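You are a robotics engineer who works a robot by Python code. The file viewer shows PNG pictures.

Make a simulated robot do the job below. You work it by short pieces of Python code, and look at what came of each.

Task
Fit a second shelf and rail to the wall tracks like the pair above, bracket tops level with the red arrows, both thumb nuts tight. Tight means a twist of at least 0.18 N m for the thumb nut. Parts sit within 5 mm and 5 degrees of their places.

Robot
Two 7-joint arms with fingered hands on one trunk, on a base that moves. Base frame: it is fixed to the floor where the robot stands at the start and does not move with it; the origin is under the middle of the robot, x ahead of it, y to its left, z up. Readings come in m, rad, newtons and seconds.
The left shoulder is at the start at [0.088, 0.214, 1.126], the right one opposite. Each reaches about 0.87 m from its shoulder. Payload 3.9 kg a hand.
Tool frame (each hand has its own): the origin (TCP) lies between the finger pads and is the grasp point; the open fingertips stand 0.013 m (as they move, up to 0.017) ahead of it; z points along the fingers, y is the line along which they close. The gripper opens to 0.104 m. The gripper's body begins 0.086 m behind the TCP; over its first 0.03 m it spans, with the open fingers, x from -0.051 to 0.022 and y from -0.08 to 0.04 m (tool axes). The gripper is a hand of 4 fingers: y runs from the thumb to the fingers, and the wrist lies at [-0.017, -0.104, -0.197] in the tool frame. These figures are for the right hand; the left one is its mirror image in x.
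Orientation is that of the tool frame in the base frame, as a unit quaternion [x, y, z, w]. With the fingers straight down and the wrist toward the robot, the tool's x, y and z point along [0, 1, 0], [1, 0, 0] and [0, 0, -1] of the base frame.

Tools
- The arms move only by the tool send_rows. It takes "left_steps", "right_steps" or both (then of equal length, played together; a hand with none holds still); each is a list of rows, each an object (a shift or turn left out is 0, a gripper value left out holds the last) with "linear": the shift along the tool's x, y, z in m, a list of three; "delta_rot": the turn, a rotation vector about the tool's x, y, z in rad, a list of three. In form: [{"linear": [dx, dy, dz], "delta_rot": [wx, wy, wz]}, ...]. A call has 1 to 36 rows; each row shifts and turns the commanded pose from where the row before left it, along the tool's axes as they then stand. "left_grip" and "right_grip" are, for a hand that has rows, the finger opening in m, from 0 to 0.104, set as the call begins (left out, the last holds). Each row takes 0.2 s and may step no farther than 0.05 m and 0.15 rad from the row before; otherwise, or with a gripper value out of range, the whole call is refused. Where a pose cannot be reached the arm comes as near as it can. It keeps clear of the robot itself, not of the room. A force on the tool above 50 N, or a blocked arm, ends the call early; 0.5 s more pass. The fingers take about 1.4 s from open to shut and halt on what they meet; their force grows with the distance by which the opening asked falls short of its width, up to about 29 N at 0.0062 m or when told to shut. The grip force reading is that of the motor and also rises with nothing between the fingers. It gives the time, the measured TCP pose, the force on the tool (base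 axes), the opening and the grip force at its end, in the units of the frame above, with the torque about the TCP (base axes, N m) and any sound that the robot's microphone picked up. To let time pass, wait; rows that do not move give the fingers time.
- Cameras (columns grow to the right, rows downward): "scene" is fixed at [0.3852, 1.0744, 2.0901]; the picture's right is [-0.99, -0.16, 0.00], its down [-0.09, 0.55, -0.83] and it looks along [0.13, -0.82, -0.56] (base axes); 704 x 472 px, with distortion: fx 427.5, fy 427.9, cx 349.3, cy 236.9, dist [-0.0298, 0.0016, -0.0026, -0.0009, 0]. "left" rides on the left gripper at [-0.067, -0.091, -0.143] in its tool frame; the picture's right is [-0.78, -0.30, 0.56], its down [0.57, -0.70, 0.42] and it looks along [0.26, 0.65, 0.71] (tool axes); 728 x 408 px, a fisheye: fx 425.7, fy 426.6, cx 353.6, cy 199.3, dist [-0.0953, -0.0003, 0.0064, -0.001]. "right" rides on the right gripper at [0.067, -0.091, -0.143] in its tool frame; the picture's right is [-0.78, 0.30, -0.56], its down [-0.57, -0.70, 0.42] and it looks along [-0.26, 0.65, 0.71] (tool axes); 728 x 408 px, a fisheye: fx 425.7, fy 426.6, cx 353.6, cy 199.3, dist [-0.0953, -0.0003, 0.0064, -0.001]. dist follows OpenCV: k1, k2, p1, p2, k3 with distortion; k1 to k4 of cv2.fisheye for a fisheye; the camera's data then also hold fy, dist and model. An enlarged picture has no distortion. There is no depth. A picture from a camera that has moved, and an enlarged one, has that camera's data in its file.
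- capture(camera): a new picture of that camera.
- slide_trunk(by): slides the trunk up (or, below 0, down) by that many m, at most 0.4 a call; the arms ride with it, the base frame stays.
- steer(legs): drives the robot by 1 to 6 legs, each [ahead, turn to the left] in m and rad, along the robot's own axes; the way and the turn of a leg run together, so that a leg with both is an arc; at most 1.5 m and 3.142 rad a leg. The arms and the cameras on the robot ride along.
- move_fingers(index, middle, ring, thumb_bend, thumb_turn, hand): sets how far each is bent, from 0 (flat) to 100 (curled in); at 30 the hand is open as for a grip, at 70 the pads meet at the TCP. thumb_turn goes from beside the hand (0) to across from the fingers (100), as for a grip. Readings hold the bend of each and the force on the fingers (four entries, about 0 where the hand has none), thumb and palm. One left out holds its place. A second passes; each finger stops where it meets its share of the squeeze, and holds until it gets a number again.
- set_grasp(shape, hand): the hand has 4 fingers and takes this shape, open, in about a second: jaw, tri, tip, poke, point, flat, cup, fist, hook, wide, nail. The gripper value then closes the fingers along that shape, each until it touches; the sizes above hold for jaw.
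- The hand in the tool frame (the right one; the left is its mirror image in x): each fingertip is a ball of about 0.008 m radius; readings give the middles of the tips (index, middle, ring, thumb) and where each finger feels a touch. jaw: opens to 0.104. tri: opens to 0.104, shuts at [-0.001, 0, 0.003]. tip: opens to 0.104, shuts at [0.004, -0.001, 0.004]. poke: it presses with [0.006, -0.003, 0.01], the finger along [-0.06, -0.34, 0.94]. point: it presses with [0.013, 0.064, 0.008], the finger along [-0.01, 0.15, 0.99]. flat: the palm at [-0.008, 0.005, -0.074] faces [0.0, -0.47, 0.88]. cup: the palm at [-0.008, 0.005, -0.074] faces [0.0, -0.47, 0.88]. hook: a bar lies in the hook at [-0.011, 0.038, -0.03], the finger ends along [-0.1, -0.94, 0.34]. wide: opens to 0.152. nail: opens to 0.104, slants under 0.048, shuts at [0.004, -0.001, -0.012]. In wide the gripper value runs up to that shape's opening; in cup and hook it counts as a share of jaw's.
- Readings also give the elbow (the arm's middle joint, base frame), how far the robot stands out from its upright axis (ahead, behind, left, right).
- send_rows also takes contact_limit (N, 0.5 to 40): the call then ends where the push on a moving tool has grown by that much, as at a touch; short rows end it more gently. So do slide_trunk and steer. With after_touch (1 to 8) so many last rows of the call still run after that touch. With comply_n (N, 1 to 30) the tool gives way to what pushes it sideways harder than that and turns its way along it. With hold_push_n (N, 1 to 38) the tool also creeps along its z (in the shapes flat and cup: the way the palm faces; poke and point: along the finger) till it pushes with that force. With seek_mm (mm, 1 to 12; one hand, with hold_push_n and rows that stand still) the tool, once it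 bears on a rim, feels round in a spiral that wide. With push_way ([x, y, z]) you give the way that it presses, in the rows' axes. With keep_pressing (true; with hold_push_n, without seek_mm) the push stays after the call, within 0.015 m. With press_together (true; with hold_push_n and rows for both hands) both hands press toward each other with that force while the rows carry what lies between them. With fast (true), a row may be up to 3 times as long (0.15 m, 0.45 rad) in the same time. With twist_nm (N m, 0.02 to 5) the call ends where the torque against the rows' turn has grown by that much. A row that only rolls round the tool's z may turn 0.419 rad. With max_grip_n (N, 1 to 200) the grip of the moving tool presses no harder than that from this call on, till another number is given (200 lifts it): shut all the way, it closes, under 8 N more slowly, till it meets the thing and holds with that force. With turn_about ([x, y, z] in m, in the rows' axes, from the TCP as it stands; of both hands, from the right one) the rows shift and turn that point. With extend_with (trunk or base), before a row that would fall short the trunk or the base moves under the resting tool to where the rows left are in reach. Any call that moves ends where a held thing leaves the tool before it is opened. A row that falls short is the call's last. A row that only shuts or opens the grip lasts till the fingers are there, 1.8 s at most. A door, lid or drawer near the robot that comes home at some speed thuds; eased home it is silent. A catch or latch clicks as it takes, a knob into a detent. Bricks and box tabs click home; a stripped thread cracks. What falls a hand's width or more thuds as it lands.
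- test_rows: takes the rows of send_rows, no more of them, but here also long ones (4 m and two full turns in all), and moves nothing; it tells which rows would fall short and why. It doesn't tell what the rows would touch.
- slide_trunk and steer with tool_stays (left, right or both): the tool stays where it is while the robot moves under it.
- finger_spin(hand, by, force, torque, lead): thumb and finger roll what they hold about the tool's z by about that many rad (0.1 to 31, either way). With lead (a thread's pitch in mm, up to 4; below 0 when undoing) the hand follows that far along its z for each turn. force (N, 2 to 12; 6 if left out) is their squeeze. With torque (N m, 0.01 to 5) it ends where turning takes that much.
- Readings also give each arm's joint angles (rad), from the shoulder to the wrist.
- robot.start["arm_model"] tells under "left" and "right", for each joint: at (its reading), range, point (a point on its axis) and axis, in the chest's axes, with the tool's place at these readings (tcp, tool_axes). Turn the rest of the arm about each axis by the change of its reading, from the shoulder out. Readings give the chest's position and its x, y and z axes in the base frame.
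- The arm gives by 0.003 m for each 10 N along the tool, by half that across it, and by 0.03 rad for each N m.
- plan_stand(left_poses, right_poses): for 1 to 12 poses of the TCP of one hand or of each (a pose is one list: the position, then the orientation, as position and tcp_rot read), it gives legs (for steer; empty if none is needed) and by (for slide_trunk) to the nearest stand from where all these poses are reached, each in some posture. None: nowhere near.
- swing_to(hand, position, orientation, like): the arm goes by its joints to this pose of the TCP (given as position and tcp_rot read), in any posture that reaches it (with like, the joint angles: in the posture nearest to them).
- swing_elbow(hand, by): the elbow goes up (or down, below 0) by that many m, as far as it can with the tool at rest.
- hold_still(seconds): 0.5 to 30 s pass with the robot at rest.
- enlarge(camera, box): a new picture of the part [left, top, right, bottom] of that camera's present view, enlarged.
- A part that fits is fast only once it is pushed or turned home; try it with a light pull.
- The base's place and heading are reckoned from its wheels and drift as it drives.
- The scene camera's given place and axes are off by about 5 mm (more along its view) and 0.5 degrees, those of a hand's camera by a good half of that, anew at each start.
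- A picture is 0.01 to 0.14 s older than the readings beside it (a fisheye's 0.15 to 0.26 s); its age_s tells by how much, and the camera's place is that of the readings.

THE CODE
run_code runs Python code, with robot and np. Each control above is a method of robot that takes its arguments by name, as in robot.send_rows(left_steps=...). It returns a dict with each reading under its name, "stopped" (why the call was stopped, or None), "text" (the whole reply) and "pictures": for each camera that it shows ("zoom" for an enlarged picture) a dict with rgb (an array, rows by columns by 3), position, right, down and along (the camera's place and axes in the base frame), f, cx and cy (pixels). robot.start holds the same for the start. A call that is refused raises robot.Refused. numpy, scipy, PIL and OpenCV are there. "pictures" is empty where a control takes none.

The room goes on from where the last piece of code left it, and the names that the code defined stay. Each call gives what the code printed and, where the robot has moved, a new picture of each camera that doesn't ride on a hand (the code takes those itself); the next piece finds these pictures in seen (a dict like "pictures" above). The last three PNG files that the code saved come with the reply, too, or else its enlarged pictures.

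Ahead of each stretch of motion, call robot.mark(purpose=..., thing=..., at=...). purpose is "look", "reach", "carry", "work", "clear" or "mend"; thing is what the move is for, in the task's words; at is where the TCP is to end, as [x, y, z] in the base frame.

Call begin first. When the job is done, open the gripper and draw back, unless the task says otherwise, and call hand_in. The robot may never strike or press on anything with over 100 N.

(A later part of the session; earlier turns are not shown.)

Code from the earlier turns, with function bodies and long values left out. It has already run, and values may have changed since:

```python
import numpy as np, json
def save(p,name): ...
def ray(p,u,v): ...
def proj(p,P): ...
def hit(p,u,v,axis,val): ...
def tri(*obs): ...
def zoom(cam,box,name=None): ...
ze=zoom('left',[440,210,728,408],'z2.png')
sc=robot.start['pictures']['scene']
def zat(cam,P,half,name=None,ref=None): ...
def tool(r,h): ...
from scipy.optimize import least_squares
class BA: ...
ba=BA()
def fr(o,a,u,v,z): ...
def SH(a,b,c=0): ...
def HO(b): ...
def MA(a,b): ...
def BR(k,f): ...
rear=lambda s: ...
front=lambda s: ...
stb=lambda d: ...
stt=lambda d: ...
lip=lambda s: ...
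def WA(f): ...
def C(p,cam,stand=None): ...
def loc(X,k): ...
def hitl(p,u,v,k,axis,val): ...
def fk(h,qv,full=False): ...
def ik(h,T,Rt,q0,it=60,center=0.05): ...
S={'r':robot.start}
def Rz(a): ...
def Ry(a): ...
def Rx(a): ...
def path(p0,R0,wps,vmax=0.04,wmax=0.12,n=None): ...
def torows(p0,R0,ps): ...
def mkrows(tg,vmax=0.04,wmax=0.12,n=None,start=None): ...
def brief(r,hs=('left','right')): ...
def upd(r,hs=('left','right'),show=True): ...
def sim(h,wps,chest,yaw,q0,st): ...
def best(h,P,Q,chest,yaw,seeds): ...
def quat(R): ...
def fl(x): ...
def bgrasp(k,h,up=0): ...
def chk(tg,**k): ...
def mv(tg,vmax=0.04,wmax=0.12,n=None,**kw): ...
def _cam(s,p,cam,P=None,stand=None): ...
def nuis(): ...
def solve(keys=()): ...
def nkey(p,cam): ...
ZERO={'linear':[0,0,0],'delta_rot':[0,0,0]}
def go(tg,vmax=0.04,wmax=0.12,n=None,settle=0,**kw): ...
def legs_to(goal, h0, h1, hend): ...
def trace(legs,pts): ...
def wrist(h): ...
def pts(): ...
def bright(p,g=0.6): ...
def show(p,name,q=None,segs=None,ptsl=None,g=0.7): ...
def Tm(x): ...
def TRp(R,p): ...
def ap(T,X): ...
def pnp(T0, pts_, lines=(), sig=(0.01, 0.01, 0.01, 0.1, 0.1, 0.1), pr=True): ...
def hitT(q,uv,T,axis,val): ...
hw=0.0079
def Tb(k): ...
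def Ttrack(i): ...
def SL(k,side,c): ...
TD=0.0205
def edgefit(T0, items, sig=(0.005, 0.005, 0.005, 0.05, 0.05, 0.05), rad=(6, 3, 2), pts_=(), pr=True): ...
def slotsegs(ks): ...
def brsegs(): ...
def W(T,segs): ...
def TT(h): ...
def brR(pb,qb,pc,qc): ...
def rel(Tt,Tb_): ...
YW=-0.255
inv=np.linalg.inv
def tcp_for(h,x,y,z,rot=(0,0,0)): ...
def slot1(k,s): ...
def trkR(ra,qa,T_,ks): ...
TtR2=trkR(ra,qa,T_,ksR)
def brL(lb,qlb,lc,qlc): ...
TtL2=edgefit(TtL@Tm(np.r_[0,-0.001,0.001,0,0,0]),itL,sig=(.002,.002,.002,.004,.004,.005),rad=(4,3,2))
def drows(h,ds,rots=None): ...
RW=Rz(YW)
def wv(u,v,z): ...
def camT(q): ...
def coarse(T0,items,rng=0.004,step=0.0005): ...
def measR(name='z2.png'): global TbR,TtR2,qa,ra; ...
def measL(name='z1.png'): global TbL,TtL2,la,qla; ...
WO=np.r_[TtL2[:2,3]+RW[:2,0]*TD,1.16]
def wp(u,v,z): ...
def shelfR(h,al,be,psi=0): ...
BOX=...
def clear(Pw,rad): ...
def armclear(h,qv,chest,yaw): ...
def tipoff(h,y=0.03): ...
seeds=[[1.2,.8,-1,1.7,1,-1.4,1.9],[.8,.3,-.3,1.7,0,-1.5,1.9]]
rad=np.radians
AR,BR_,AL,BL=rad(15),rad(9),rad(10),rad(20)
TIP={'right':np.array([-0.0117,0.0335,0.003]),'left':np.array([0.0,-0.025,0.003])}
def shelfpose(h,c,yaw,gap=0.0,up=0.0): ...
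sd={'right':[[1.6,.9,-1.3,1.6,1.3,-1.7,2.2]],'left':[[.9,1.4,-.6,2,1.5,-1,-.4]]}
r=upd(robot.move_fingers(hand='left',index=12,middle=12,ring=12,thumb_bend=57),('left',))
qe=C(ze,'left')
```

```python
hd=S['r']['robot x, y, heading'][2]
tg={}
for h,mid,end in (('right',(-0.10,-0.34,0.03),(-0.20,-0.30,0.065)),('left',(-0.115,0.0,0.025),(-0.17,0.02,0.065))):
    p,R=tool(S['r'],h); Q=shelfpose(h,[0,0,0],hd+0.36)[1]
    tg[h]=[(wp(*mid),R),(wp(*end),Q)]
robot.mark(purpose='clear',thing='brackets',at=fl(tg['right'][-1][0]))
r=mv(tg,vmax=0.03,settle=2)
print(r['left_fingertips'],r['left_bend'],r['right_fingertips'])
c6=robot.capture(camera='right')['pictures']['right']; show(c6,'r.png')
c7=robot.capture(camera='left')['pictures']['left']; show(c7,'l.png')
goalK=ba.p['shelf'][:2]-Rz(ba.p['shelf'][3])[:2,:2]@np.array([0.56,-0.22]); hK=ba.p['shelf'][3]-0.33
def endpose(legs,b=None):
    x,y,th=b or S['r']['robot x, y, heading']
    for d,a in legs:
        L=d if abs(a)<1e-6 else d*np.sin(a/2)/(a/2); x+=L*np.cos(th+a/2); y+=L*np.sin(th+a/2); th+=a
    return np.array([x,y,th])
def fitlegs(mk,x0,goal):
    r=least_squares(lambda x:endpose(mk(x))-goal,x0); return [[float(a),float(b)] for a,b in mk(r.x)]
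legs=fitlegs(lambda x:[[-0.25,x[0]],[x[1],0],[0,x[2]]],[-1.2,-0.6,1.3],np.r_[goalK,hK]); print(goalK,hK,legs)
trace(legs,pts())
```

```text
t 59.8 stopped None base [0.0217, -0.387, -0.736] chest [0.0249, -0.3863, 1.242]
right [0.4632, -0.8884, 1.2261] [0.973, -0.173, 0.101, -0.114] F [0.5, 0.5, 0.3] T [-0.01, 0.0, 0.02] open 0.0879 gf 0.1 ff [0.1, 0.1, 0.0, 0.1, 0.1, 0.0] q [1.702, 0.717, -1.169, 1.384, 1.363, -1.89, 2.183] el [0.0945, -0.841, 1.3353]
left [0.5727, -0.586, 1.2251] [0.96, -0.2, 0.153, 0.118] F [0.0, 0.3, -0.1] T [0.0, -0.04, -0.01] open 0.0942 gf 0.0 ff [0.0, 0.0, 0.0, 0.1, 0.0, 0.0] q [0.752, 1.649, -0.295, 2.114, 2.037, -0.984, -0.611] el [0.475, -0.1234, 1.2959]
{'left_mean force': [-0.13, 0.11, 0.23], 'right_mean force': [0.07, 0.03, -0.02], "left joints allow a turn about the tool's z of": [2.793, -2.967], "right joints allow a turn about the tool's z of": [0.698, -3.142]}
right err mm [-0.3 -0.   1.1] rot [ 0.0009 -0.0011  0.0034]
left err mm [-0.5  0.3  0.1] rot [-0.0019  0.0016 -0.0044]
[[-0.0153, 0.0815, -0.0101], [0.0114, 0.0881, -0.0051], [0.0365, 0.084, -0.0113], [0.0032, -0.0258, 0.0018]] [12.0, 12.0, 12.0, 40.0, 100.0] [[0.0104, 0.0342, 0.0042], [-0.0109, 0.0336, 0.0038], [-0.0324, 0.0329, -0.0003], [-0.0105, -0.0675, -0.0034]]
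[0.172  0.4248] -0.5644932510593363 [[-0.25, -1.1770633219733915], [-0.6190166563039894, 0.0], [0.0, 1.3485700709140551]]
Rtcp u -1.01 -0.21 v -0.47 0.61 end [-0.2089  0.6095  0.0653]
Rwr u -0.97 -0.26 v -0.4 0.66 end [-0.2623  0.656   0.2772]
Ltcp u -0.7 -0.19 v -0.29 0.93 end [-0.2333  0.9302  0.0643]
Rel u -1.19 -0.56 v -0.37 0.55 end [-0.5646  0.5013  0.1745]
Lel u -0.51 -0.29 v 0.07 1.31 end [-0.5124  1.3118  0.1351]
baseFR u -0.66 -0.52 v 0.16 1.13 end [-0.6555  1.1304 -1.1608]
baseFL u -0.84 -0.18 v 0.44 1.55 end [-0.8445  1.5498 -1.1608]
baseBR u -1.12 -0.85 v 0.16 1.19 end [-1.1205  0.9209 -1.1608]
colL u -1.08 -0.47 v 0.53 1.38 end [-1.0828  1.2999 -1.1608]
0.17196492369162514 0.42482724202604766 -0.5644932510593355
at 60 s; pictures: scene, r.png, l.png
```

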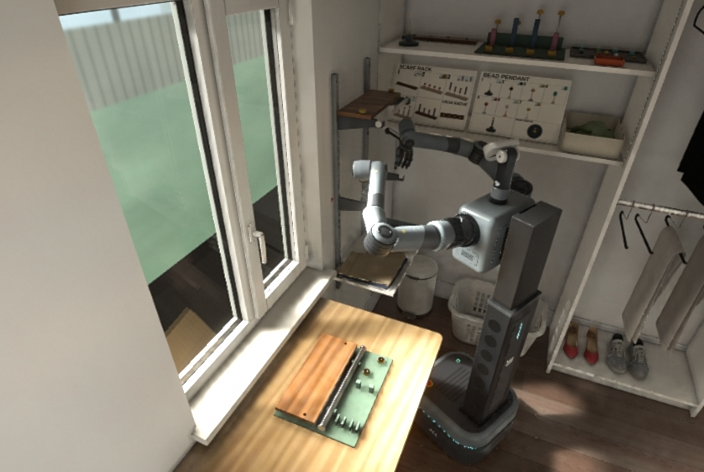

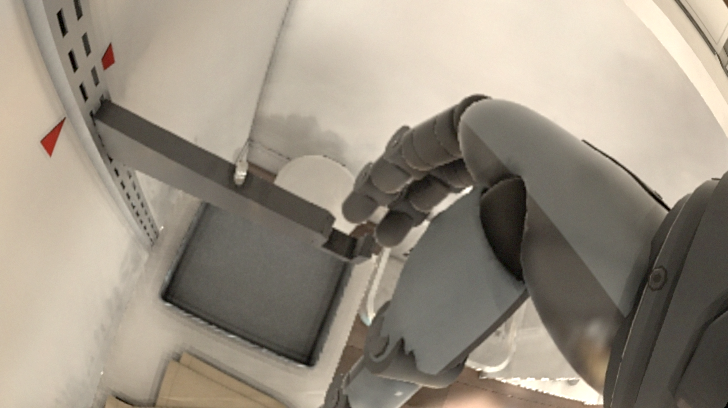

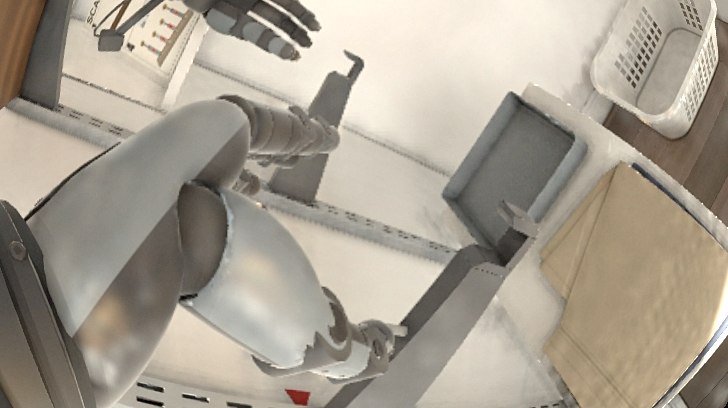

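```python
ra=zoom('right',[40,20,260,240]); rb=zoom('right',[200,110,390,300]); qa,qb=C(ra,'right'),C(rb,'right')
it=[(ra,qa,a,b) for a,b in slotsegs([1,2])]+[(ra,qa,a,b) for a,b in slotsegs([-4,-5,-6,-7])]
TtR2=edgefit(coarse(TRp(RW,TtR2[:3,3]),it),it,sig=(.0015,.0015,.0015,.004,.004,.004),rad=(3,2,2))
itb=[(ra,qa,(0,hw,0),(-.1,hw,0)),(ra,qa,(0,-hw,0),(-.1,-hw,0)),(ra,qa,(0,hw,0),(0,-hw,0)),(rb,qb,(-.12,hw,0),(-.1677,hw,0)),(rb,qb,(-.12,-hw,0),(-.1677,-hw,0)),(rb,qb,(-.1677,hw,0),(-.1677,-hw,0)),(rb,qb,(-.09,hw,-.045),(-.16,hw,-.0313)),(ra,qa,(-.03,hw,-.0567),(-.09,hw,-.045))]
TbR=edgefit(TtR2@Tm(np.r_[-.0005,0,0,0,0,0]),itb,sig=(.0007,.001,.0005,.01,.01,.03),rad=(7,4,2)); D=rel(TtR2,TbR)
STUD=[(-.1097,0,0),(-.1097,0,.0258)]
print('stud R in track frame',ap(D,STUD))
show(ra,'z1.png',qa,W(TbR,brsegs()+[STUD])+W(TtR2,slotsegs(range(-8,4)))); show(rb,'z2.png',qb,W(TbR,brsegs()+[STUD]))
lb=zoom('left',[330,180,558,408]); qlb=C(lb,'left')
show(lb,'z3.png',qlb,W(TRp(RW,TtL2[:3,3]),brsegs()+[STUD]))
```

```text
n 126 med 0.29 delta [-0.0003  0.0002  0.0001 -0.0011  0.0007 -0.0004] sd [0.0004 0.0003 0.0007 0.001  0.0013 0.0035]
n 151 med 0.07 delta [-0.0002 -0.0008  0.      0.0089 -0.0159  0.0065] sd [0.0002 0.0001 0.0003 0.0015 0.0055 0.0021]
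bracket in track frame mm [-0.66 -0.84  0.02] rot deg [ 0.51 -0.91  0.37]
stud R in track frame [[-0.1103 -0.0015 -0.0017]
 [-0.1108 -0.0018  0.0241]]
at 60 s; pictures: z1.png, z2.png, z3.png
```

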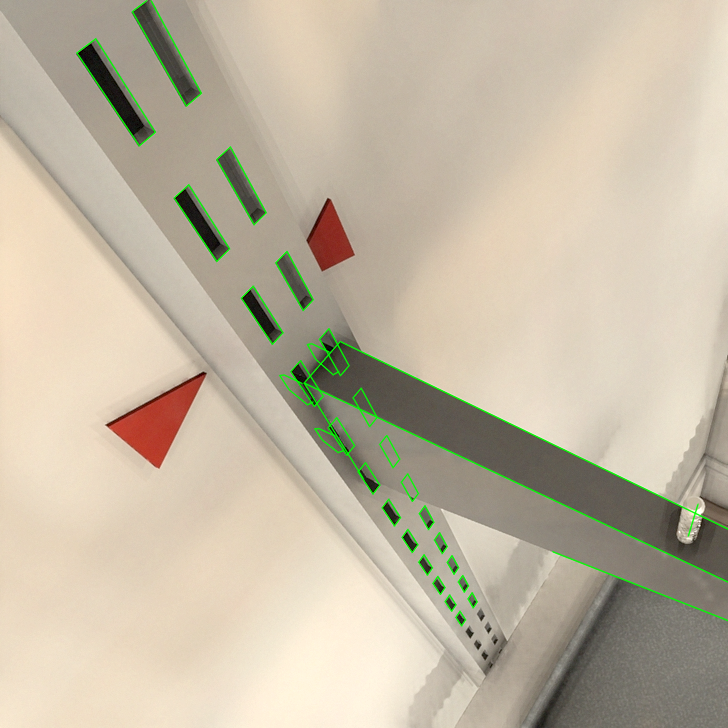

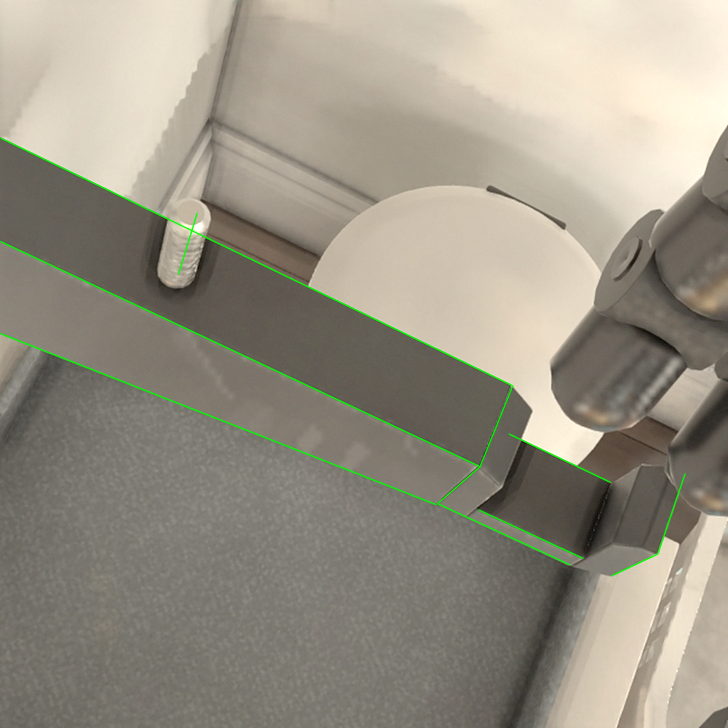

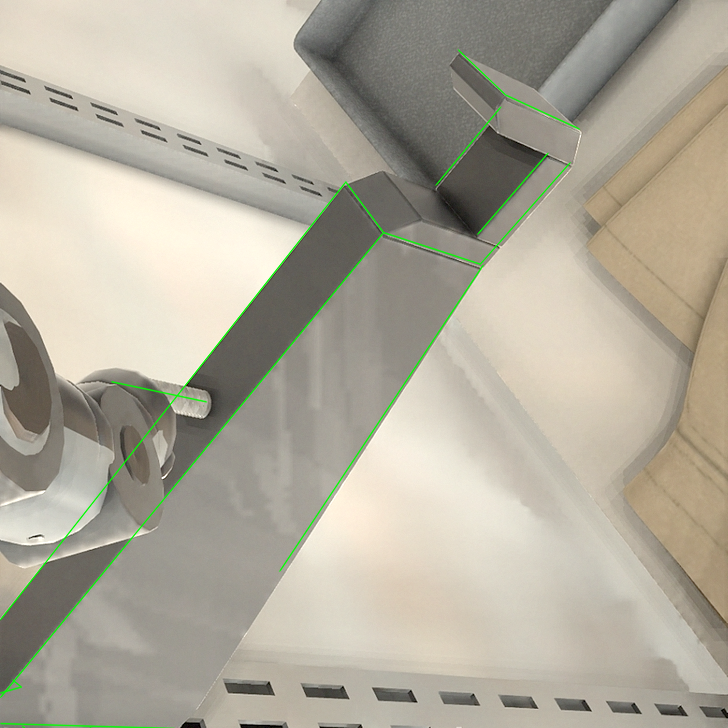

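```python
def pts():
    x,y,th=S['r']['robot x, y, heading']; f=lambda a,b:Rz(th)@np.array([a,b,0])+[x,y,0]
    return {'Rtcp':S['r']['right_position'],'Rwr':wrist('right'),'Ltcp':S['r']['left_position'],'Lwr':wrist('left'),'Rel':S['r']['right_elbow'],'Lel':S['r']['left_elbow'],'baseFR':f(.27,-.23),'baseFL':f(.27,.23),'baseBL':f(-.24,.23),'colL':f(-.05,.1),'colBL':f(-.24,.1)}
legs=fitlegs(lambda x:[[-0.36,x[0]],[x[1],0],[0,x[2]]],[-1.2,-0.6,1.3],np.r_[goalK,hK]); print(legs)
trace(legs,pts())
robot.mark(purpose='reach',thing='shelf',at=fl(shelfpose('right',ba.p['shelf'][:3],ba.p['shelf'][3])[0]))
upd(robot.steer(legs=legs))
upd(robot.slide_trunk(by=-0.25))
upd(robot.hold_still(seconds=0.5),show=False)
c6=robot.capture(camera='right')['pictures']['right']; save(c6,'r.png')
c7=robot.capture(camera='left')['pictures']['left']; save(c7,'l.png')
```

```text
[[-0.36, -1.2605068010012515], [-0.5294501446383407, 0.0], [0.0, 1.432013549941915]]
Rtcp u -1.1 -0.21 v -0.44 0.61 end [-0.209   0.6095  0.0653]
Rwr u -1.06 -0.26 v -0.37 0.66 end [-0.2623  0.6561  0.2772]
Ltcp u -0.78 -0.19 v -0.23 0.93 end [-0.2333  0.9302  0.0643]
Lwr u -0.66 -0.21 v -0.14 1.07 end [-0.2832  1.0652  0.2352]
Rel u -1.25 -0.56 v -0.36 0.58 end [-0.5646  0.5013  0.1745]
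Lel u -0.51 -0.29 v 0.12 1.31 end [-0.5124  1.3118  0.1351]
baseFR u -1.18 -0.63 v -0.27 0.66 end [-0.6313  0.5834 -1.1608]
baseFL u -0.73 -0.42 v 0.04 1.02 end [-0.4898  1.0211 -1.1608]
baseBL u -0.98 -0.55 v 0.39 1.22 end [-0.975   1.178  -1.1608]
colL u -0.83 -0.71 v 0.18 1.0 end [-0.8343  0.9958 -1.1608]
colBL u -1.02 -0.68 v 0.27 1.15 end [-1.015   1.0543 -1.1608]
0.17196358116305394 0.4248368195941222 -0.5644932510593363
t 69.6 stopped None base [0.1971, 0.4162, -0.595] chest [0.1964, 0.4159, 1.2399]
left [0.7657, 0.2981, 1.2238] [0.973, -0.129, 0.161, 0.107] F [-0.1, 0.6, 0.7] T [0.01, 0.03, 0.0] open 0.0958 gf 0.0 ff [0.0, 0.1, 0.0, 0.0, 0.0, 0.0] q [0.745, 1.651, -0.291, 2.115, 2.037, -0.981, -0.611] el [0.6016, 0.7417, 1.2978]
right [0.7032, -0.0175, 1.225] [0.983, -0.102, 0.092, -0.121] F [0.0, -0.1, 0.1] T [0.0, -0.02, 0.0] open 0.0879 gf 0.1 ff [0.1, 0.1, 0.1, 0.0, 0.0, 0.1] q [1.7, 0.716, -1.168, 1.384, 1.361, -1.892, 2.183] el [0.3339, -0.028, 1.3341]
{'cut short': 'leg 1'}
t 73.3 stopped None base [0.1971, 0.4162, -0.595] chest [0.1964, 0.4157, 0.9908]
left [0.7677, 0.2989, 0.9753] [0.973, -0.129, 0.161, 0.107] F [0.5, 0.5, -0.3] T [-0.02, 0.02, 0.02] open 0.0958 gf 0.0 ff [0.0, 0.0, 0.0, 0.0, 0.0, 0.0] q [0.747, 1.651, -0.291, 2.114, 2.037, -0.983, -0.611] el [0.6038, 0.7419, 1.0467]
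right [0.7031, -0.0175, 0.974] [0.983, -0.102, 0.093, -0.121] F [0.8, -0.8, 0.4] T [-0.01, -0.01, 0.0] open 0.0879 gf 0.2 ff [0.0, 0.1, 0.0, 0.1, 0.0, 0.0] q [1.698, 0.716, -1.164, 1.384, 1.358, -1.892, 2.182] el [0.3338, -0.0264, 1.0867]
{'left_mean force': [0.09, 0.12, -0.05], 'right_mean force': [0.07, -0.14, -0.03]}
at 74 s; pictures: scene, r.png, l.png
```

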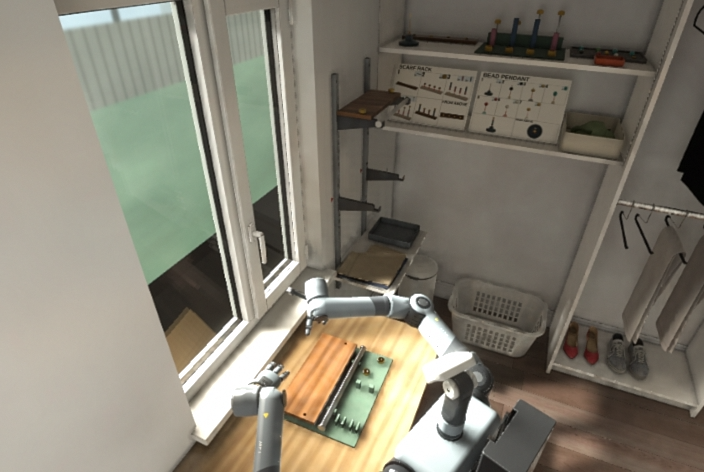

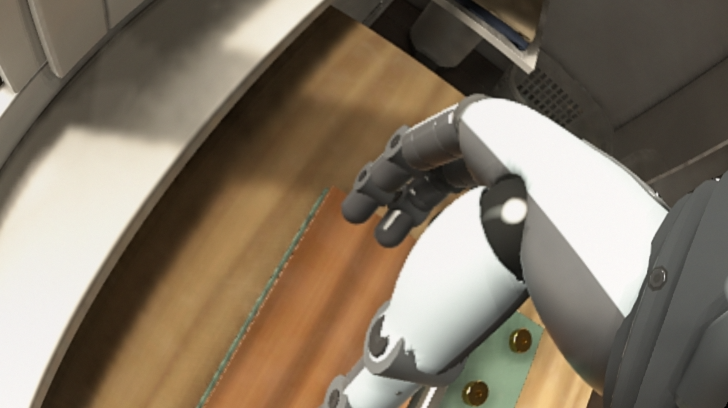

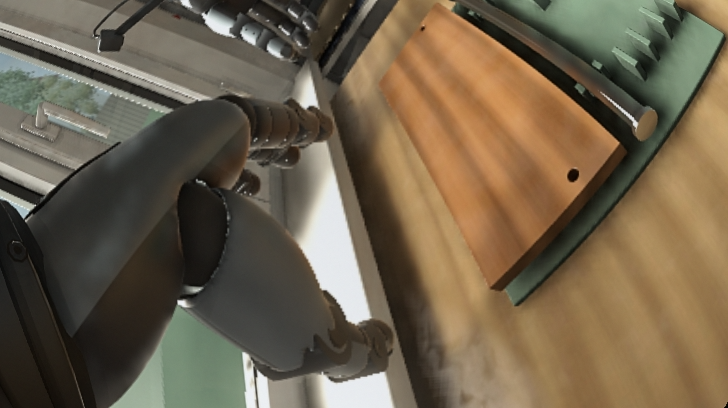

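```python
a_,b_,th_=0.075,0.185,0.015
def circ(c,r,n=12): return [((c[0]+r*np.cos(2*np.pi*i/n),c[1]+r*np.sin(2*np.pi*i/n),c[2]),(c[0]+r*np.cos(2*np.pi*(i+1)/n),c[1]+r*np.sin(2*np.pi*(i+1)/n),c[2])) for i in range(n)]
HOLE={'left':(-0.032,0.17,0),'right':(-0.032,-0.17,0)}
def shsegs():
    c=[(a_,b_),(a_,-b_),(-a_,-b_),(-a_,b_)]; o=[]
    for i in range(4):
        p,q=c[i],c[(i+1)%4]; o+=[((*p,0),(*q,0)),((*p,-th_),(*q,-th_)),((*p,0),(*p,-th_))]
    return o+circ(HOLE['left'],0.005)+circ(HOLE['right'],0.005)
Ts=TRp(Rz(ba.p['shelf'][3]),ba.p['shelf'][:3])
la=zoom('left',[370,0,690,320]); qla=C(la,'left'); ra=zoom('right',[180,160,560,408]); qa=C(ra,'right')
show(la,'z1.png',qla,W(Ts,shsegs()),g=1); show(ra,'z2.png',qa,W(Ts,shsegs()),[ba.p['nut1'],ba.p['nut2']],g=1)
z=zat('scene',np.array(S['r']['left_position'])+[0,0,0.04],40,'z3.png',ref=C(sc,'scene'))
```

```text
at 74 s; pictures: z1.png, z2.png, z3.png
```

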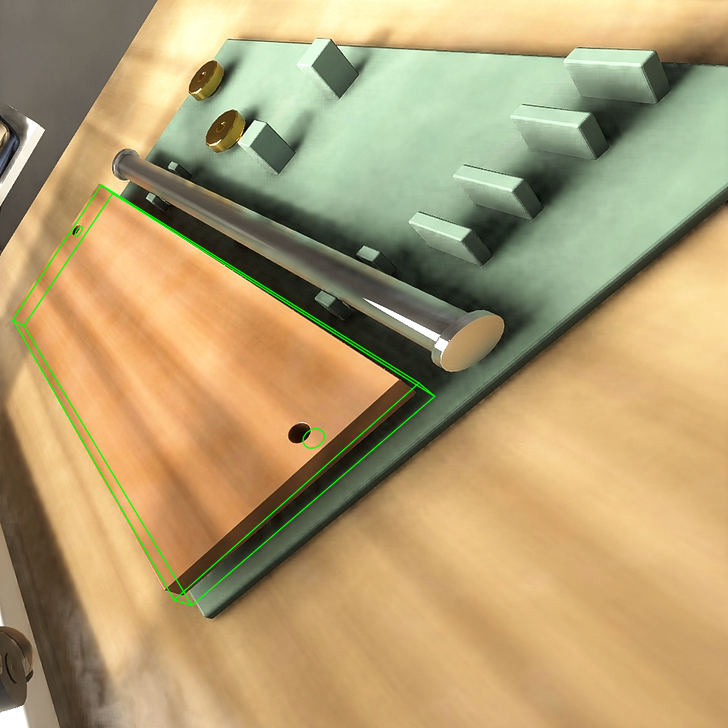

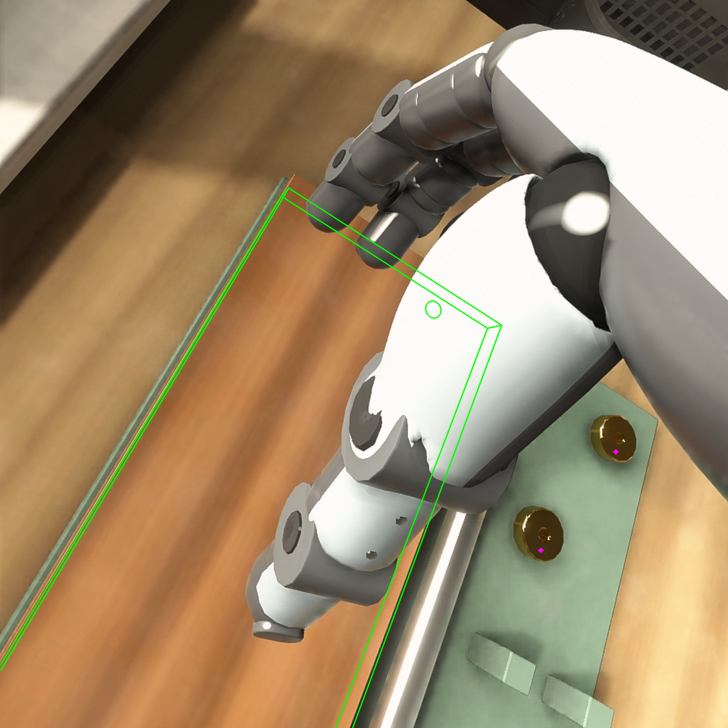

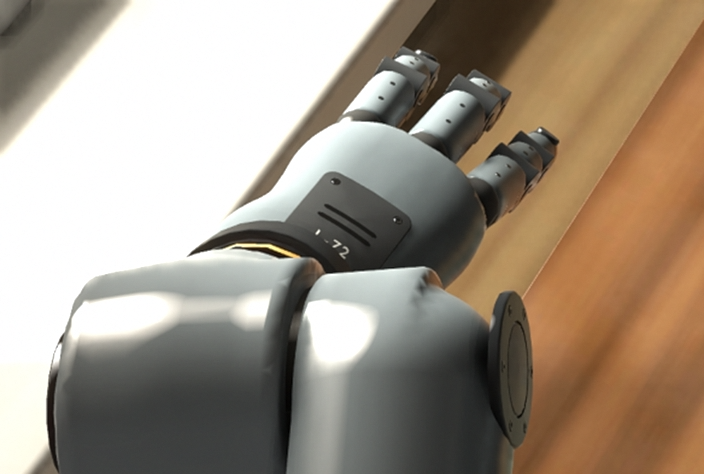

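```python
n1=ap(inv(Ts),ba.p['nut1'])[0]; n2=ap(inv(Ts),ba.p['nut2'])[0]; print(n1,n2)
Ts2=pnp(Ts,[(qla,(-a_,b_,0),(400,377)),(qla,(-a_,b_,-th_),(416,390)),(qla,(a_,b_,0),(166,590)),(qla,(a_,b_,-th_),(180,596)),(qla,HOLE['left'],(299.5,433)),(qla,HOLE['right'],(76,230)),(qla,(-a_,-b_,0),(97,185)),(qla,(a_,-b_,0),(13,314)),
  (qa,(a_,-b_,0),(293,175)),(qa,n1,(620,440)),(qa,n2,(545,537))],sig=(.02,.02,.002,.001,.001,.05))
ys=np.arctan2(Ts2[1,0],Ts2[0,0]); cs=Ts2[:3,3].copy(); cs[2]=(cs[2]+0.8163)/2; print(Ts2[:3,3],ys)
print('rail cap L',hitT(qla,(472,342),Ts2,1,0.195),'R',hitT(qla,(124,164),Ts2,1,-0.19))
r=S['r']; print(r['left_fingertips'],r['right_fingertips'])
TIP['left']=np.array(r['left_fingertips'][3]); TIP['right']=np.array(r['right_fingertips'][:3]).mean(0)
cm=cs-[0,0,0.0085]
for h in ('left','right'):
    P,Q=shelfpose(h,cm,ys); print(h,P,ap(inv(TRp(Rz(ys),cs)),P+np.array(r[h+'_fingertips'])@Q.T))
tg={h:[shelfpose(h,cm,ys,0.016,0.06),shelfpose(h,cm,ys,0.008,0.0)] for h in ('left','right')}
print(chk(tg,vmax=0.03))
```

```text
[-0.1826 -0.161  -0.0136] [-0.1517 -0.0877 -0.0136]
delta [ 0.0012 -0.0076  0.0005 -0.      0.0006 -0.0041] sd [0.0002 0.0004 0.0005 0.0009 0.001  0.0013] res [ 0.3  0.3  0.1  0.4 -2.   0.1  1.7 -0.4 -0.3 -1.4 -1.2 -1.   0.2 -2.2 -3.1  2.4  1.4  1.  -1.9  0.4 -1.5 -0.4]
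[0.6649 0.073  0.8168] -0.23864215947146766
rail cap L [-0.0988  0.195   0.0003] R [-0.101  -0.19   -0.0148]
[[-0.015, 0.0818, -0.0108], [0.0114, 0.0881, -0.0051], [0.0365, 0.084, -0.0113], [0.0032, -0.0258, 0.0018]] [[0.0104, 0.0342, 0.0042], [-0.0109, 0.0336, 0.0038], [-0.0324, 0.0329, -0.0003], [-0.0105, -0.0675, -0.0034]]
left [0.6987 0.2376 0.8128] [[-0.0287  0.0892  0.0145]
 [-0.0024  0.082   0.0193]
 [ 0.0194  0.0871  0.0329]
 [-0.001   0.193  -0.0085]]
right [ 0.6347 -0.0856  0.8208] [[ 0.0204 -0.1932 -0.0069]
 [-0.0007 -0.1927 -0.0097]
 [-0.0226 -0.1931 -0.0089]
 [-0.0055 -0.0969  0.0231]]
True
at 74 s; pictures: scene
```

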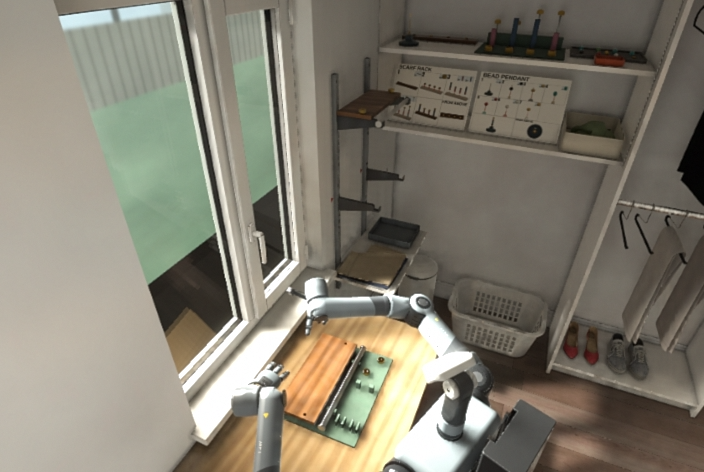

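```python
robot.mark(purpose='reach',thing='shelf',at=fl(tg['right'][-1][0]))
r=go(tg,vmax=0.03,settle=2)
Ts=TRp(Rz(ys),cs)
def tipsw(h): p,R=tool(S['r'],h); return p+np.array(S['r'][h+'_fingertips'])@R.T
for h in ('left','right'): print(h,ap(inv(Ts),tipsw(h)))
la=zoom('left',[290,130,570,408]); qla=C(la,'left'); ra=zoom('right',[190,90,450,350]); qa=C(ra,'right')
show(la,'z1.png',qla,W(Ts,shsegs()),tipsw('left'),g=0.8); show(ra,'z2.png',qa,W(Ts,shsegs()),tipsw('right'),g=0.8)
z=zat('scene',ap(Ts,[0,0.19,0])[0]+[0,0.008,0],30,'z3.png',ref=C(sc,'scene'))
```

```text
t 76.3 stopped None base [0.1971, 0.4162, -0.595] chest [0.1965, 0.4155, 0.9911]
left [0.7013, 0.2447, 0.812] [0.972, -0.133, 0.161, 0.106] F [-0.4, -0.7, 0.2] T [0.03, 0.02, -0.01] open 0.0958 gf 0.0 ff [0.0, 0.0, 0.1, 0.0, 0.0, 0.0] q [0.592, 1.484, -0.621, 2.384, 1.365, -0.682, -0.272] el [0.6153, 0.7338, 0.983]
right [0.6324, -0.0946, 0.819] [0.982, -0.106, 0.094, -0.121] F [-0.3, 0.8, 0.5] T [0.03, 0.01, -0.03] open 0.0879 gf 0.1 ff [0.1, 0.1, 0.0, 0.0, 0.0, 0.0] q [1.473, 1.047, -1.377, 1.747, 1.286, -1.569, 2.26] el [0.2448, -0.0867, 1.0432]
{'left_mean force': [0.07, 0.15, -0.52], 'right_mean force': [-0.14, -0.45, 0.02], "left joints allow a turn about the tool's z of": [3.316, -1.92], "right joints allow a turn about the tool's z of": [1.222, -1.571]}
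left err mm [ 0.7 -0.7 -0.8] rot [ 0.0001  0.0008 -0.0026]
right err mm [-0.4 -1.3 -1.8] rot [ 0.0017 -0.0032  0.0027]
left [[-0.028   0.0968  0.0137]
 [-0.0017  0.0895  0.0185]
 [ 0.0201  0.0946  0.0321]
 [-0.      0.2005 -0.0093]]
right [[ 0.0204 -0.2025 -0.0087]
 [-0.0007 -0.202  -0.0116]
 [-0.0226 -0.2025 -0.0109]
 [-0.0058 -0.1063  0.0214]]
at 76 s; pictures: scene, z1.png, z2.png, z3.png
```

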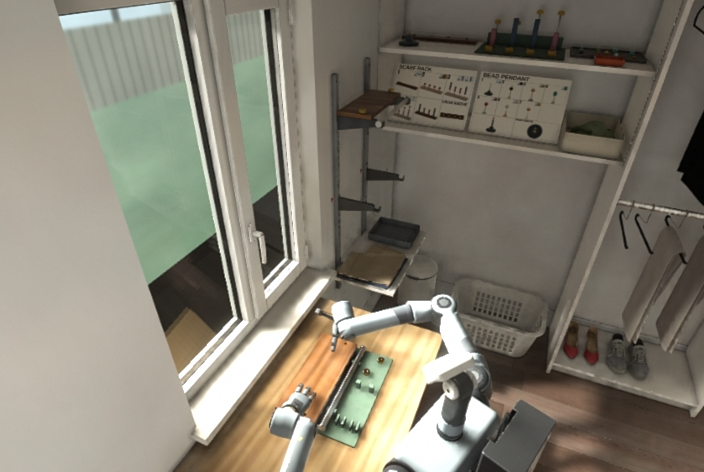

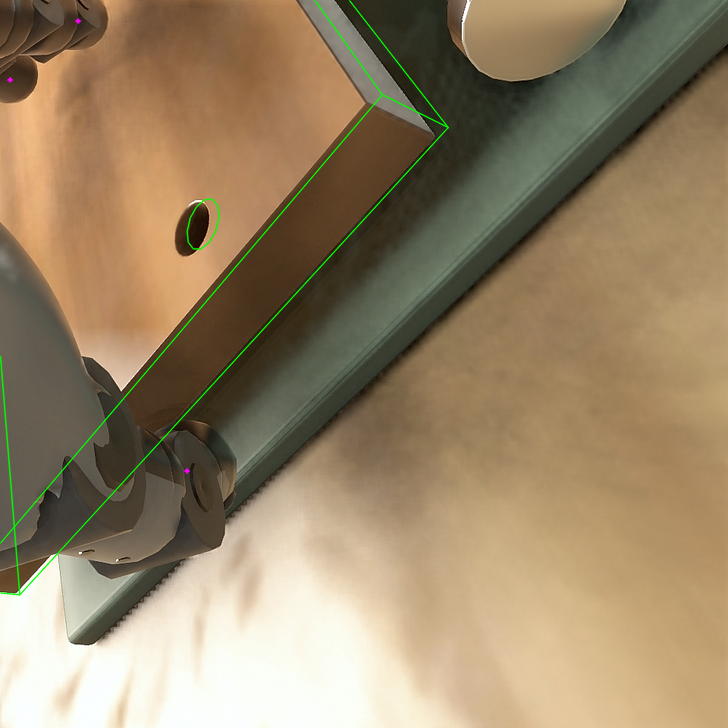

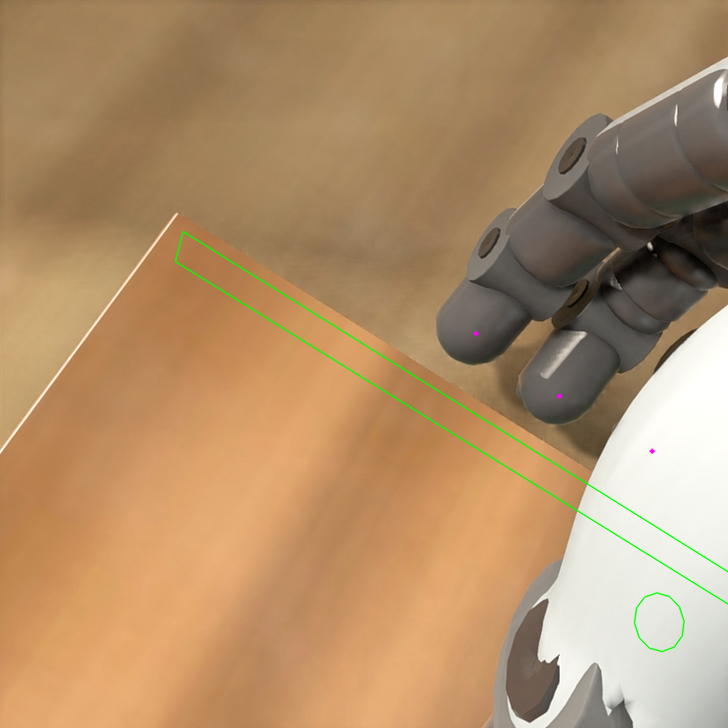

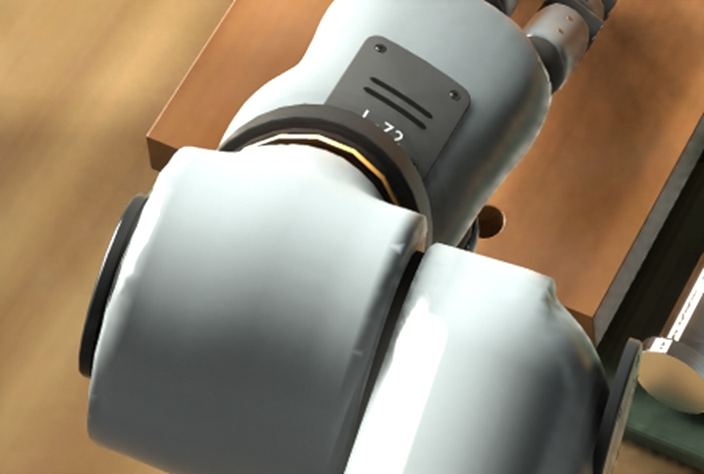

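```python
PL=[(qla,(-a_,b_,0),(367,101)),(qla,(-a_,b_,-th_),(435,135)),(qla,HOLE['left'],(193,227.5)),(qla,(a_,b_,-th_),(18,592))]
LL=[(qla,(-a_,b_,0),(a_,b_,0),(122,388)),(qla,(-a_,b_,0),(-a_,0,0),(298,0)),(qla,(-a_,b_,-th_),(-a_,0,-th_),(330,0))]
PR=[(qa,(a_,-b_,0),(177,213))]; LR=[(qa,(a_,-b_,0),(-a_,-b_,0),(590,470)),(qa,(a_,-b_,0),(a_,0,0),(0,455))]
TsL=pnp(Ts,PL,LL,sig=(.005,.005,.005,.003,.003,.01))
Ts3=pnp(Ts,PL+PR,LL+LR,sig=(.005,.005,.005,.001,.001,.01))
for h in ('left','right'): print(h,ap(inv(Ts3),tipsw(h)))
print(ap(inv(TsL),tipsw('left'))[3])
```

```text
delta [ 0.003  -0.0022 -0.0007  0.      0.0009  0.0006] sd [0.0007 0.0004 0.0007 0.0029 0.0025 0.003 ] res [ 0.1  0.9 -2.7 -1.4  1.  -0.1 -1.9 -0.2 -2.8 -0.5  1.9]
delta [ 0.0027 -0.0024 -0.0006 -0.0007  0.0002 -0.0013] sd [0.0001 0.0002 0.0004 0.001  0.0009 0.0005] res [ 0.1  1.1 -2.9 -1.3  0.9 -0.4 -2.2 -1.6  0.8  0.3 -2.2 -0.3  2.1  1.8  1.3]
left [[-0.0309  0.0991  0.0144]
 [-0.0046  0.0919  0.0191]
 [ 0.0172  0.097   0.0328]
 [-0.003   0.2029 -0.0086]]
right [[ 0.0179 -0.2    -0.0082]
 [-0.0032 -0.1996 -0.0111]
 [-0.0251 -0.2001 -0.0104]
 [-0.0084 -0.1039  0.022 ]]
[-0.0029  0.2027 -0.0086]
at 76 s; pictures: none, as the robot has not moved
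```

```python
Ts=Ts3; RK=Rz(np.arctan2(Ts[1,0],Ts[0,0]))
def kv(u,v,z): return RK@np.array([u,v,z])*1e-3
robot.mark(purpose='reach',thing='shelf',at=fl(tool(S['r'],'right')[0]+kv(2.5,7,2)))
r=upd(robot.send_rows(left_steps=drows('left',[kv(1.5,-4.5,0.3),kv(1,-3,0.2),kv(0,-2,0)]),right_steps=drows('right',[kv(1.5,3,1.2),kv(1,2,0.8),kv(0,1.5,0)])))
for h in ('left','right'): print(h,ap(inv(Ts),tipsw(h)))
robot.mark(purpose='work',thing='shelf',at=fl(tool(S['r'],'right')[0]))
r=upd(robot.send_rows(left_steps=[ZERO]*6,right_steps=[ZERO]*6,hold_push_n=15,press_together=True))
print(r['text'])
for h in ('left','right'): print(h,ap(inv(Ts),tipsw(h)),RK.T@np.array(r[h+'_wrist_force']))
la=zoom('left',[290,130,570,408]); qla=C(la,'left'); ra=zoom('right',[190,90,450,350]); qa=C(ra,'right')
show(la,'z1.png',qla,W(Ts,shsegs()),tipsw('left'),g=0.8); show(ra,'z2.png',qa,W(Ts,shsegs()),tipsw('right'),g=0.8)
```

```text
t 77.4 stopped None base [0.1971, 0.4162, -0.595] chest [0.1965, 0.4155, 0.991]
left [0.7016, 0.2355, 0.8131] [0.972, -0.133, 0.161, 0.106] F [0.8, 1.1, -0.7] T [-0.01, 0.03, 0.01] open 0.0965 gf 0.7 ff [0.0, 0.0, 0.1, 0.0, 0.8, 0.0] q [0.62, 1.438, -0.642, 2.365, 1.335, -0.71, -0.255] el [0.6236, 0.7272, 0.9745]
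right [0.6361, -0.0856, 0.8216] [0.982, -0.106, 0.094, -0.121] F [0.7, -0.1, 0.0] T [0.02, -0.03, -0.01] open 0.0879 gf 0.1 ff [0.0, 0.1, 0.0, 0.0, 0.0, 0.0] q [1.478, 1.03, -1.372, 1.744, 1.29, -1.581, 2.272] el [0.2508, -0.0849, 1.0431]
{'left_touch': [None, None, None, [0.0044, -0.019, 0.0025]], "left joints allow a turn about the tool's z of": [3.316, -1.92], "right joints allow a turn about the tool's z of": [1.222, -1.571]}
left [[-0.0284  0.0903  0.0155]
 [-0.0021  0.083   0.0202]
 [ 0.0197  0.0881  0.0339]
 [ 0.0004  0.1954 -0.0076]]
right [[ 0.0194 -0.1904 -0.0056]
 [-0.0017 -0.19   -0.0085]
 [-0.0236 -0.1905 -0.0078]
 [-0.007  -0.0943  0.0246]]
t 79.1 stopped None base [0.1971, 0.4162, -0.595] chest [0.1961, 0.4155, 0.9911]
left [0.6995, 0.2246, 0.8135] [0.973, -0.131, 0.164, 0.101] F [1.9, 10.3, 2.8] T [0.15, -0.03, 0.12] open 0.109 gf 5.4 ff [0.1, 0.1, 0.0, 0.0, 10.1, 0.0] q [0.653, 1.391, -0.667, 2.354, 1.285, -0.75, -0.216] el [0.6316, 0.714, 0.9686]
right [0.6362, -0.0814, 0.8209] [0.983, -0.108, 0.094, -0.116] F [-3.2, -9.9, -1.7] T [-0.05, 0.06, 0.03] open 0.0881 gf 5.0 ff [4.0, 3.7, 1.9, 0.0, 0.0, 0.0] q [1.48, 1.019, -1.372, 1.756, 1.285, -1.595, 2.297] el [0.253, -0.0841, 1.0408]
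{'left_mean force': [0.95, 7.66, 2.09], 'left_touch': [None, None, None, [0.0053, -0.0326, 0.0021]], 'right_mean force': [-2.23, -8.75, -0.41], 'right_touch': [[0.0101, 0.0291, 0.004], [-0.0102, 0.0277, 0.0051], [-0.0319, 0.0278, 0.0012], None], "left joints allow a turn about the tool's z of": [3.316, -1.92], "right joints allow a turn about the tool's z of": [1.571, -1.745]}
clock: 79.1
left_position: [0.6995, 0.2246, 0.8135]
left_tcp_rot: [0.973, -0.131, 0.164, 0.101]
left_wrist_force: [1.9, 10.3, 2.8]
left_mean force: [0.95, 7.66, 2.09]
left_ft_torque: [0.15, -0.03, 0.12]
left_opening: 0.109
left_gripper_force: 5.4
left_shape: fingers
left_bend: [11.0, 12.0, 12.0, 50.0, 100.0]
left_finger forces: [0.1, 0.1, 0.0, 0.0, 10.1, 0.0]
left_fingertips: [[-0.015, 0.0818, -0.0108], [0.0114, 0.0881, -0.0051], [0.0365, 0.084, -0.0113], [0.0051, -0.0384, 0.0022]]
left_touch: [-, -, -, [0.0053, -0.0326, 0.0021]]
left_joint angles: [0.653, 1.391, -0.667, 2.354, 1.285, -0.75, -0.216]
left_elbow: [0.6316, 0.714, 0.9686]
right_position: [0.6362, -0.0814, 0.8209]
right_tcp_rot: [0.983, -0.108, 0.094, -0.116]
right_wrist_force: [-3.2, -9.9, -1.7]
right_mean force: [-2.23, -8.75, -0.41]
right_ft_torque: [-0.05, 0.06, 0.03]
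right_opening: 0.0881
right_gripper_force: 5.0
right_shape: fingers
right_bend: [50.0, 50.0, 51.0, 18.0, 100.0]
right_finger forces: [4.0, 3.7, 1.9, 0.0, 0.0, 0.0]
right_fingertips: [[0.0099, 0.0342, 0.0032], [-0.0109, 0.0333, 0.0032], [-0.032, 0.0327, -0.001], [-0.0105, -0.0675, -0.0034]]
right_touch: [[0.0101, 0.0291, 0.004], [-0.0102, 0.0277, 0.0051], [-0.0319, 0.0278, 0.0012], -]
right_joint angles: [1.48, 1.019, -1.372, 1.756, 1.285, -1.595, 2.297]
right_elbow: [0.253, -0.0841, 1.0408]
left joints allow a turn about the tool's z of: [3.316, -1.92]
right joints allow a turn about the tool's z of: [1.571, -1.745]
trunk travel left (down, up): [-0.444, 0.496]
robot x, y, heading: [0.1971, 0.4162, -0.595]
stands out: [0.683, 0.235, 0.557, 0.454]
chest position: [0.1961, 0.4155, 0.9911]
chest axes: [[0.8292, -0.5589, 0.0002], [0.5589, 0.8292, 0.0001], [-0.0002, 0.0, 1.0]]
left [[-0.0274  0.0789  0.015 ]
 [-0.0011  0.0718  0.0198]
 [ 0.0206  0.0768  0.0336]
 [ 0.0025  0.1954 -0.0084]] [-0.6017 10.4565  2.8   ]
right [[ 0.0177 -0.1867 -0.0051]
 [-0.0029 -0.1859 -0.0082]
 [-0.0244 -0.1863 -0.0074]
 [-0.0076 -0.09    0.0232]] [ -0.7561 -10.3768  -1.7   ]
at 79 s; pictures: scene, z1.png, z2.png
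```

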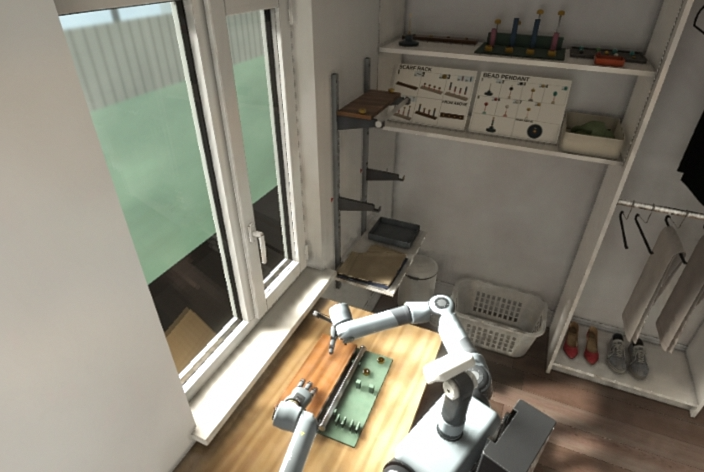

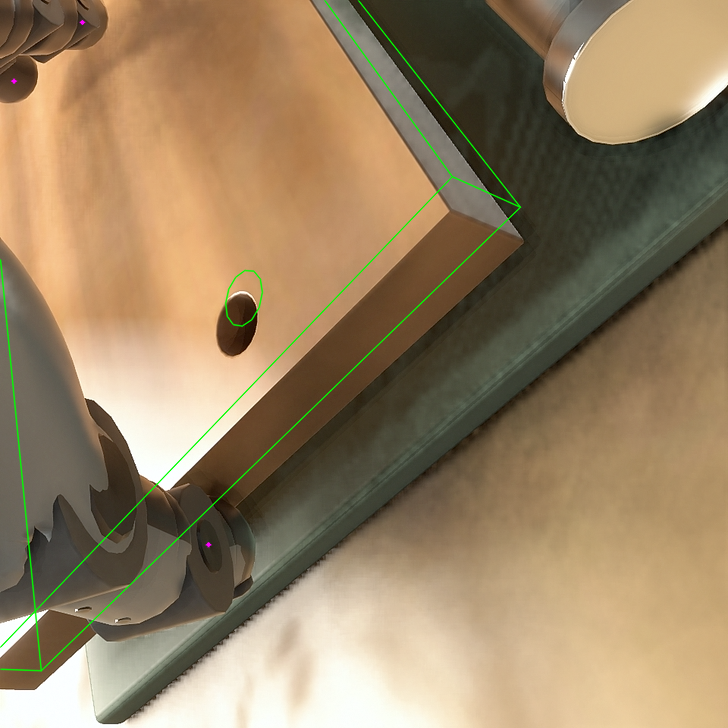

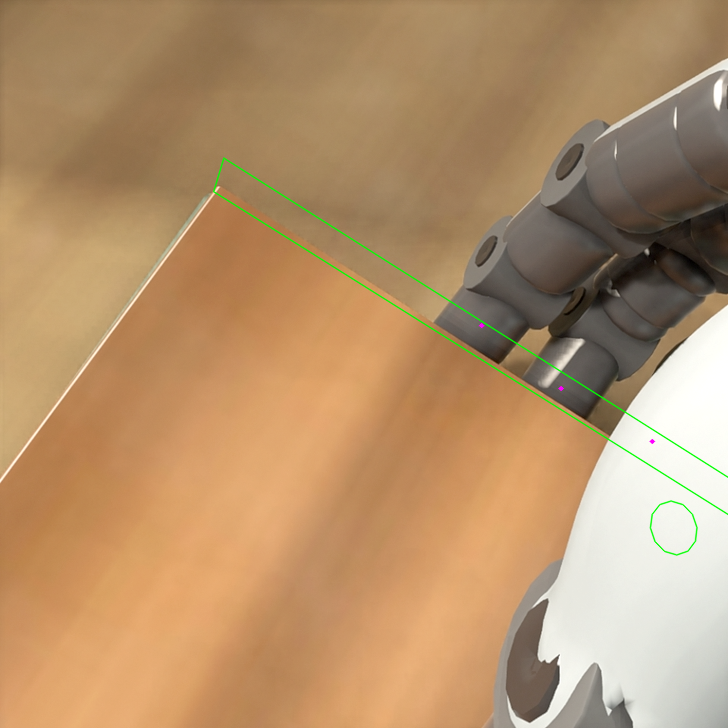

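```python
def st():
    r=S['r']
    for h in ('left','right'): print(h,'F',(RK.T@np.array(r.get(h+'_mean force',r[h+'_wrist_force']))).round(1),'ff',r[h+'_finger forces'],'bend',r[h+'_bend'],'tip',r[h+'_fingertips'][3] if h=='left' else r[h+'_fingertips'][:3],'touch',r.get(h+'_touch'))
    print('span',np.linalg.norm(tipsw('left')[3]-tipsw('right')[:3].mean(0)))
def upd(r,hs=('left','right'),show=True):
    S['r']={**{k:v for k,v in S['r'].items() if 'mean force' not in k and '_touch' not in k},**r}
    if show: brief(S['r'],hs)
    extra=[k for k in r if k not in robot.start and not any(s in k for s in ('mean force','_touch','joints allow'))]
    if extra: print({k:r[k] for k in extra})
    return r
r=upd(robot.move_fingers(hand='left',thumb_bend=65)); st()
```

```text
t 80.5 stopped None base [0.1971, 0.4162, -0.595] chest [0.197, 0.4169, 0.9898]
left [0.7011, 0.2283, 0.8157] [0.973, -0.13, 0.164, 0.099] F [2.7, 14.1, 4.6] T [0.19, -0.11, 0.11] open 0.1063 gf 7.0 ff [0.0, 0.0, 0.0, 0.1, 14.1, 0.1] q [0.653, 1.393, -0.667, 2.354, 1.285, -0.754, -0.216] el [0.6316, 0.714, 0.9686]
right [0.6374, -0.0794, 0.8225] [0.983, -0.108, 0.094, -0.116] F [-3.0, -10.1, -1.6] T [-0.03, 0.08, 0.08] open 0.0902 gf 5.2 ff [2.6, 4.6, 3.3, 0.1, 0.0, 0.0] q [1.48, 1.016, -1.372, 1.754, 1.285, -1.597, 2.297] el [0.2553, -0.0843, 1.0453]
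left F [-1.  13.6  4.4] ff [0.0, 0.0, 0.0, 0.1, 14.1, 0.1] bend [11.0, 12.0, 12.0, 40.0, 100.0] tip [0.0046, -0.0369, 0.004] touch [None, None, None, [0.0054, -0.0311, 0.0054]]
right F [ -0.7 -11.5  -0. ] ff [2.6, 4.6, 3.3, 0.1, 0.0, 0.0] bend [49.0, 49.0, 50.0, 18.0, 100.0] tip [[0.0102, 0.0355, 0.0024], [-0.0112, 0.0362, 0.0036], [-0.0328, 0.0346, -0.0005]] touch [[0.0101, 0.0302, 0.0036], [-0.0116, 0.0301, 0.0035], [-0.0318, 0.0288, 0.0013], None]
span 0.3837192290088227
at 81 s; pictures: scene
```

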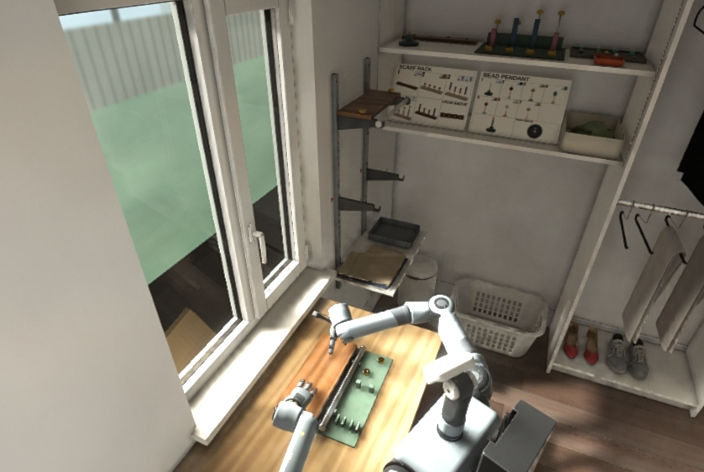

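```python
r=upd(robot.move_fingers(hand='right',index=57,middle=56,ring=58),show=False); st()
for h in ('left','right'): print(h,ap(inv(Ts),tipsw(h)))
```

```text
left F [-1.  15.1  4.2] ff [0.0, 0.1, 0.0, 0.0, 15.1, 0.0] bend [11.0, 12.0, 12.0, 39.0, 100.0] tip [0.0046, -0.0369, 0.004] touch [None, None, None, [0.0053, -0.0313, 0.0047]]
right F [  0.  -15.8  -0.4] ff [5.4, 6.8, 5.2, 0.1, 0.0, 0.0] bend [51.0, 51.0, 52.0, 18.0, 100.0] tip [[0.0095, 0.0318, 0.0058], [-0.0114, 0.0308, 0.006], [-0.0316, 0.0299, 0.0019]] touch [[0.0098, 0.026, 0.0071], [-0.0113, 0.0256, 0.0066], [-0.0327, 0.0254, 0.0029], None]
span 0.3822631483100647
left [[-0.0265  0.0825  0.017 ]
 [-0.0001  0.0754  0.0217]
 [ 0.0216  0.0805  0.0355]
 [ 0.0031  0.1975 -0.0075]]
right [[ 0.0157 -0.1854 -0.0052]
 [-0.005  -0.1843 -0.0084]
 [-0.0256 -0.1844 -0.0074]
 [-0.0088 -0.0913  0.0245]]
at 82 s; pictures: scene
```

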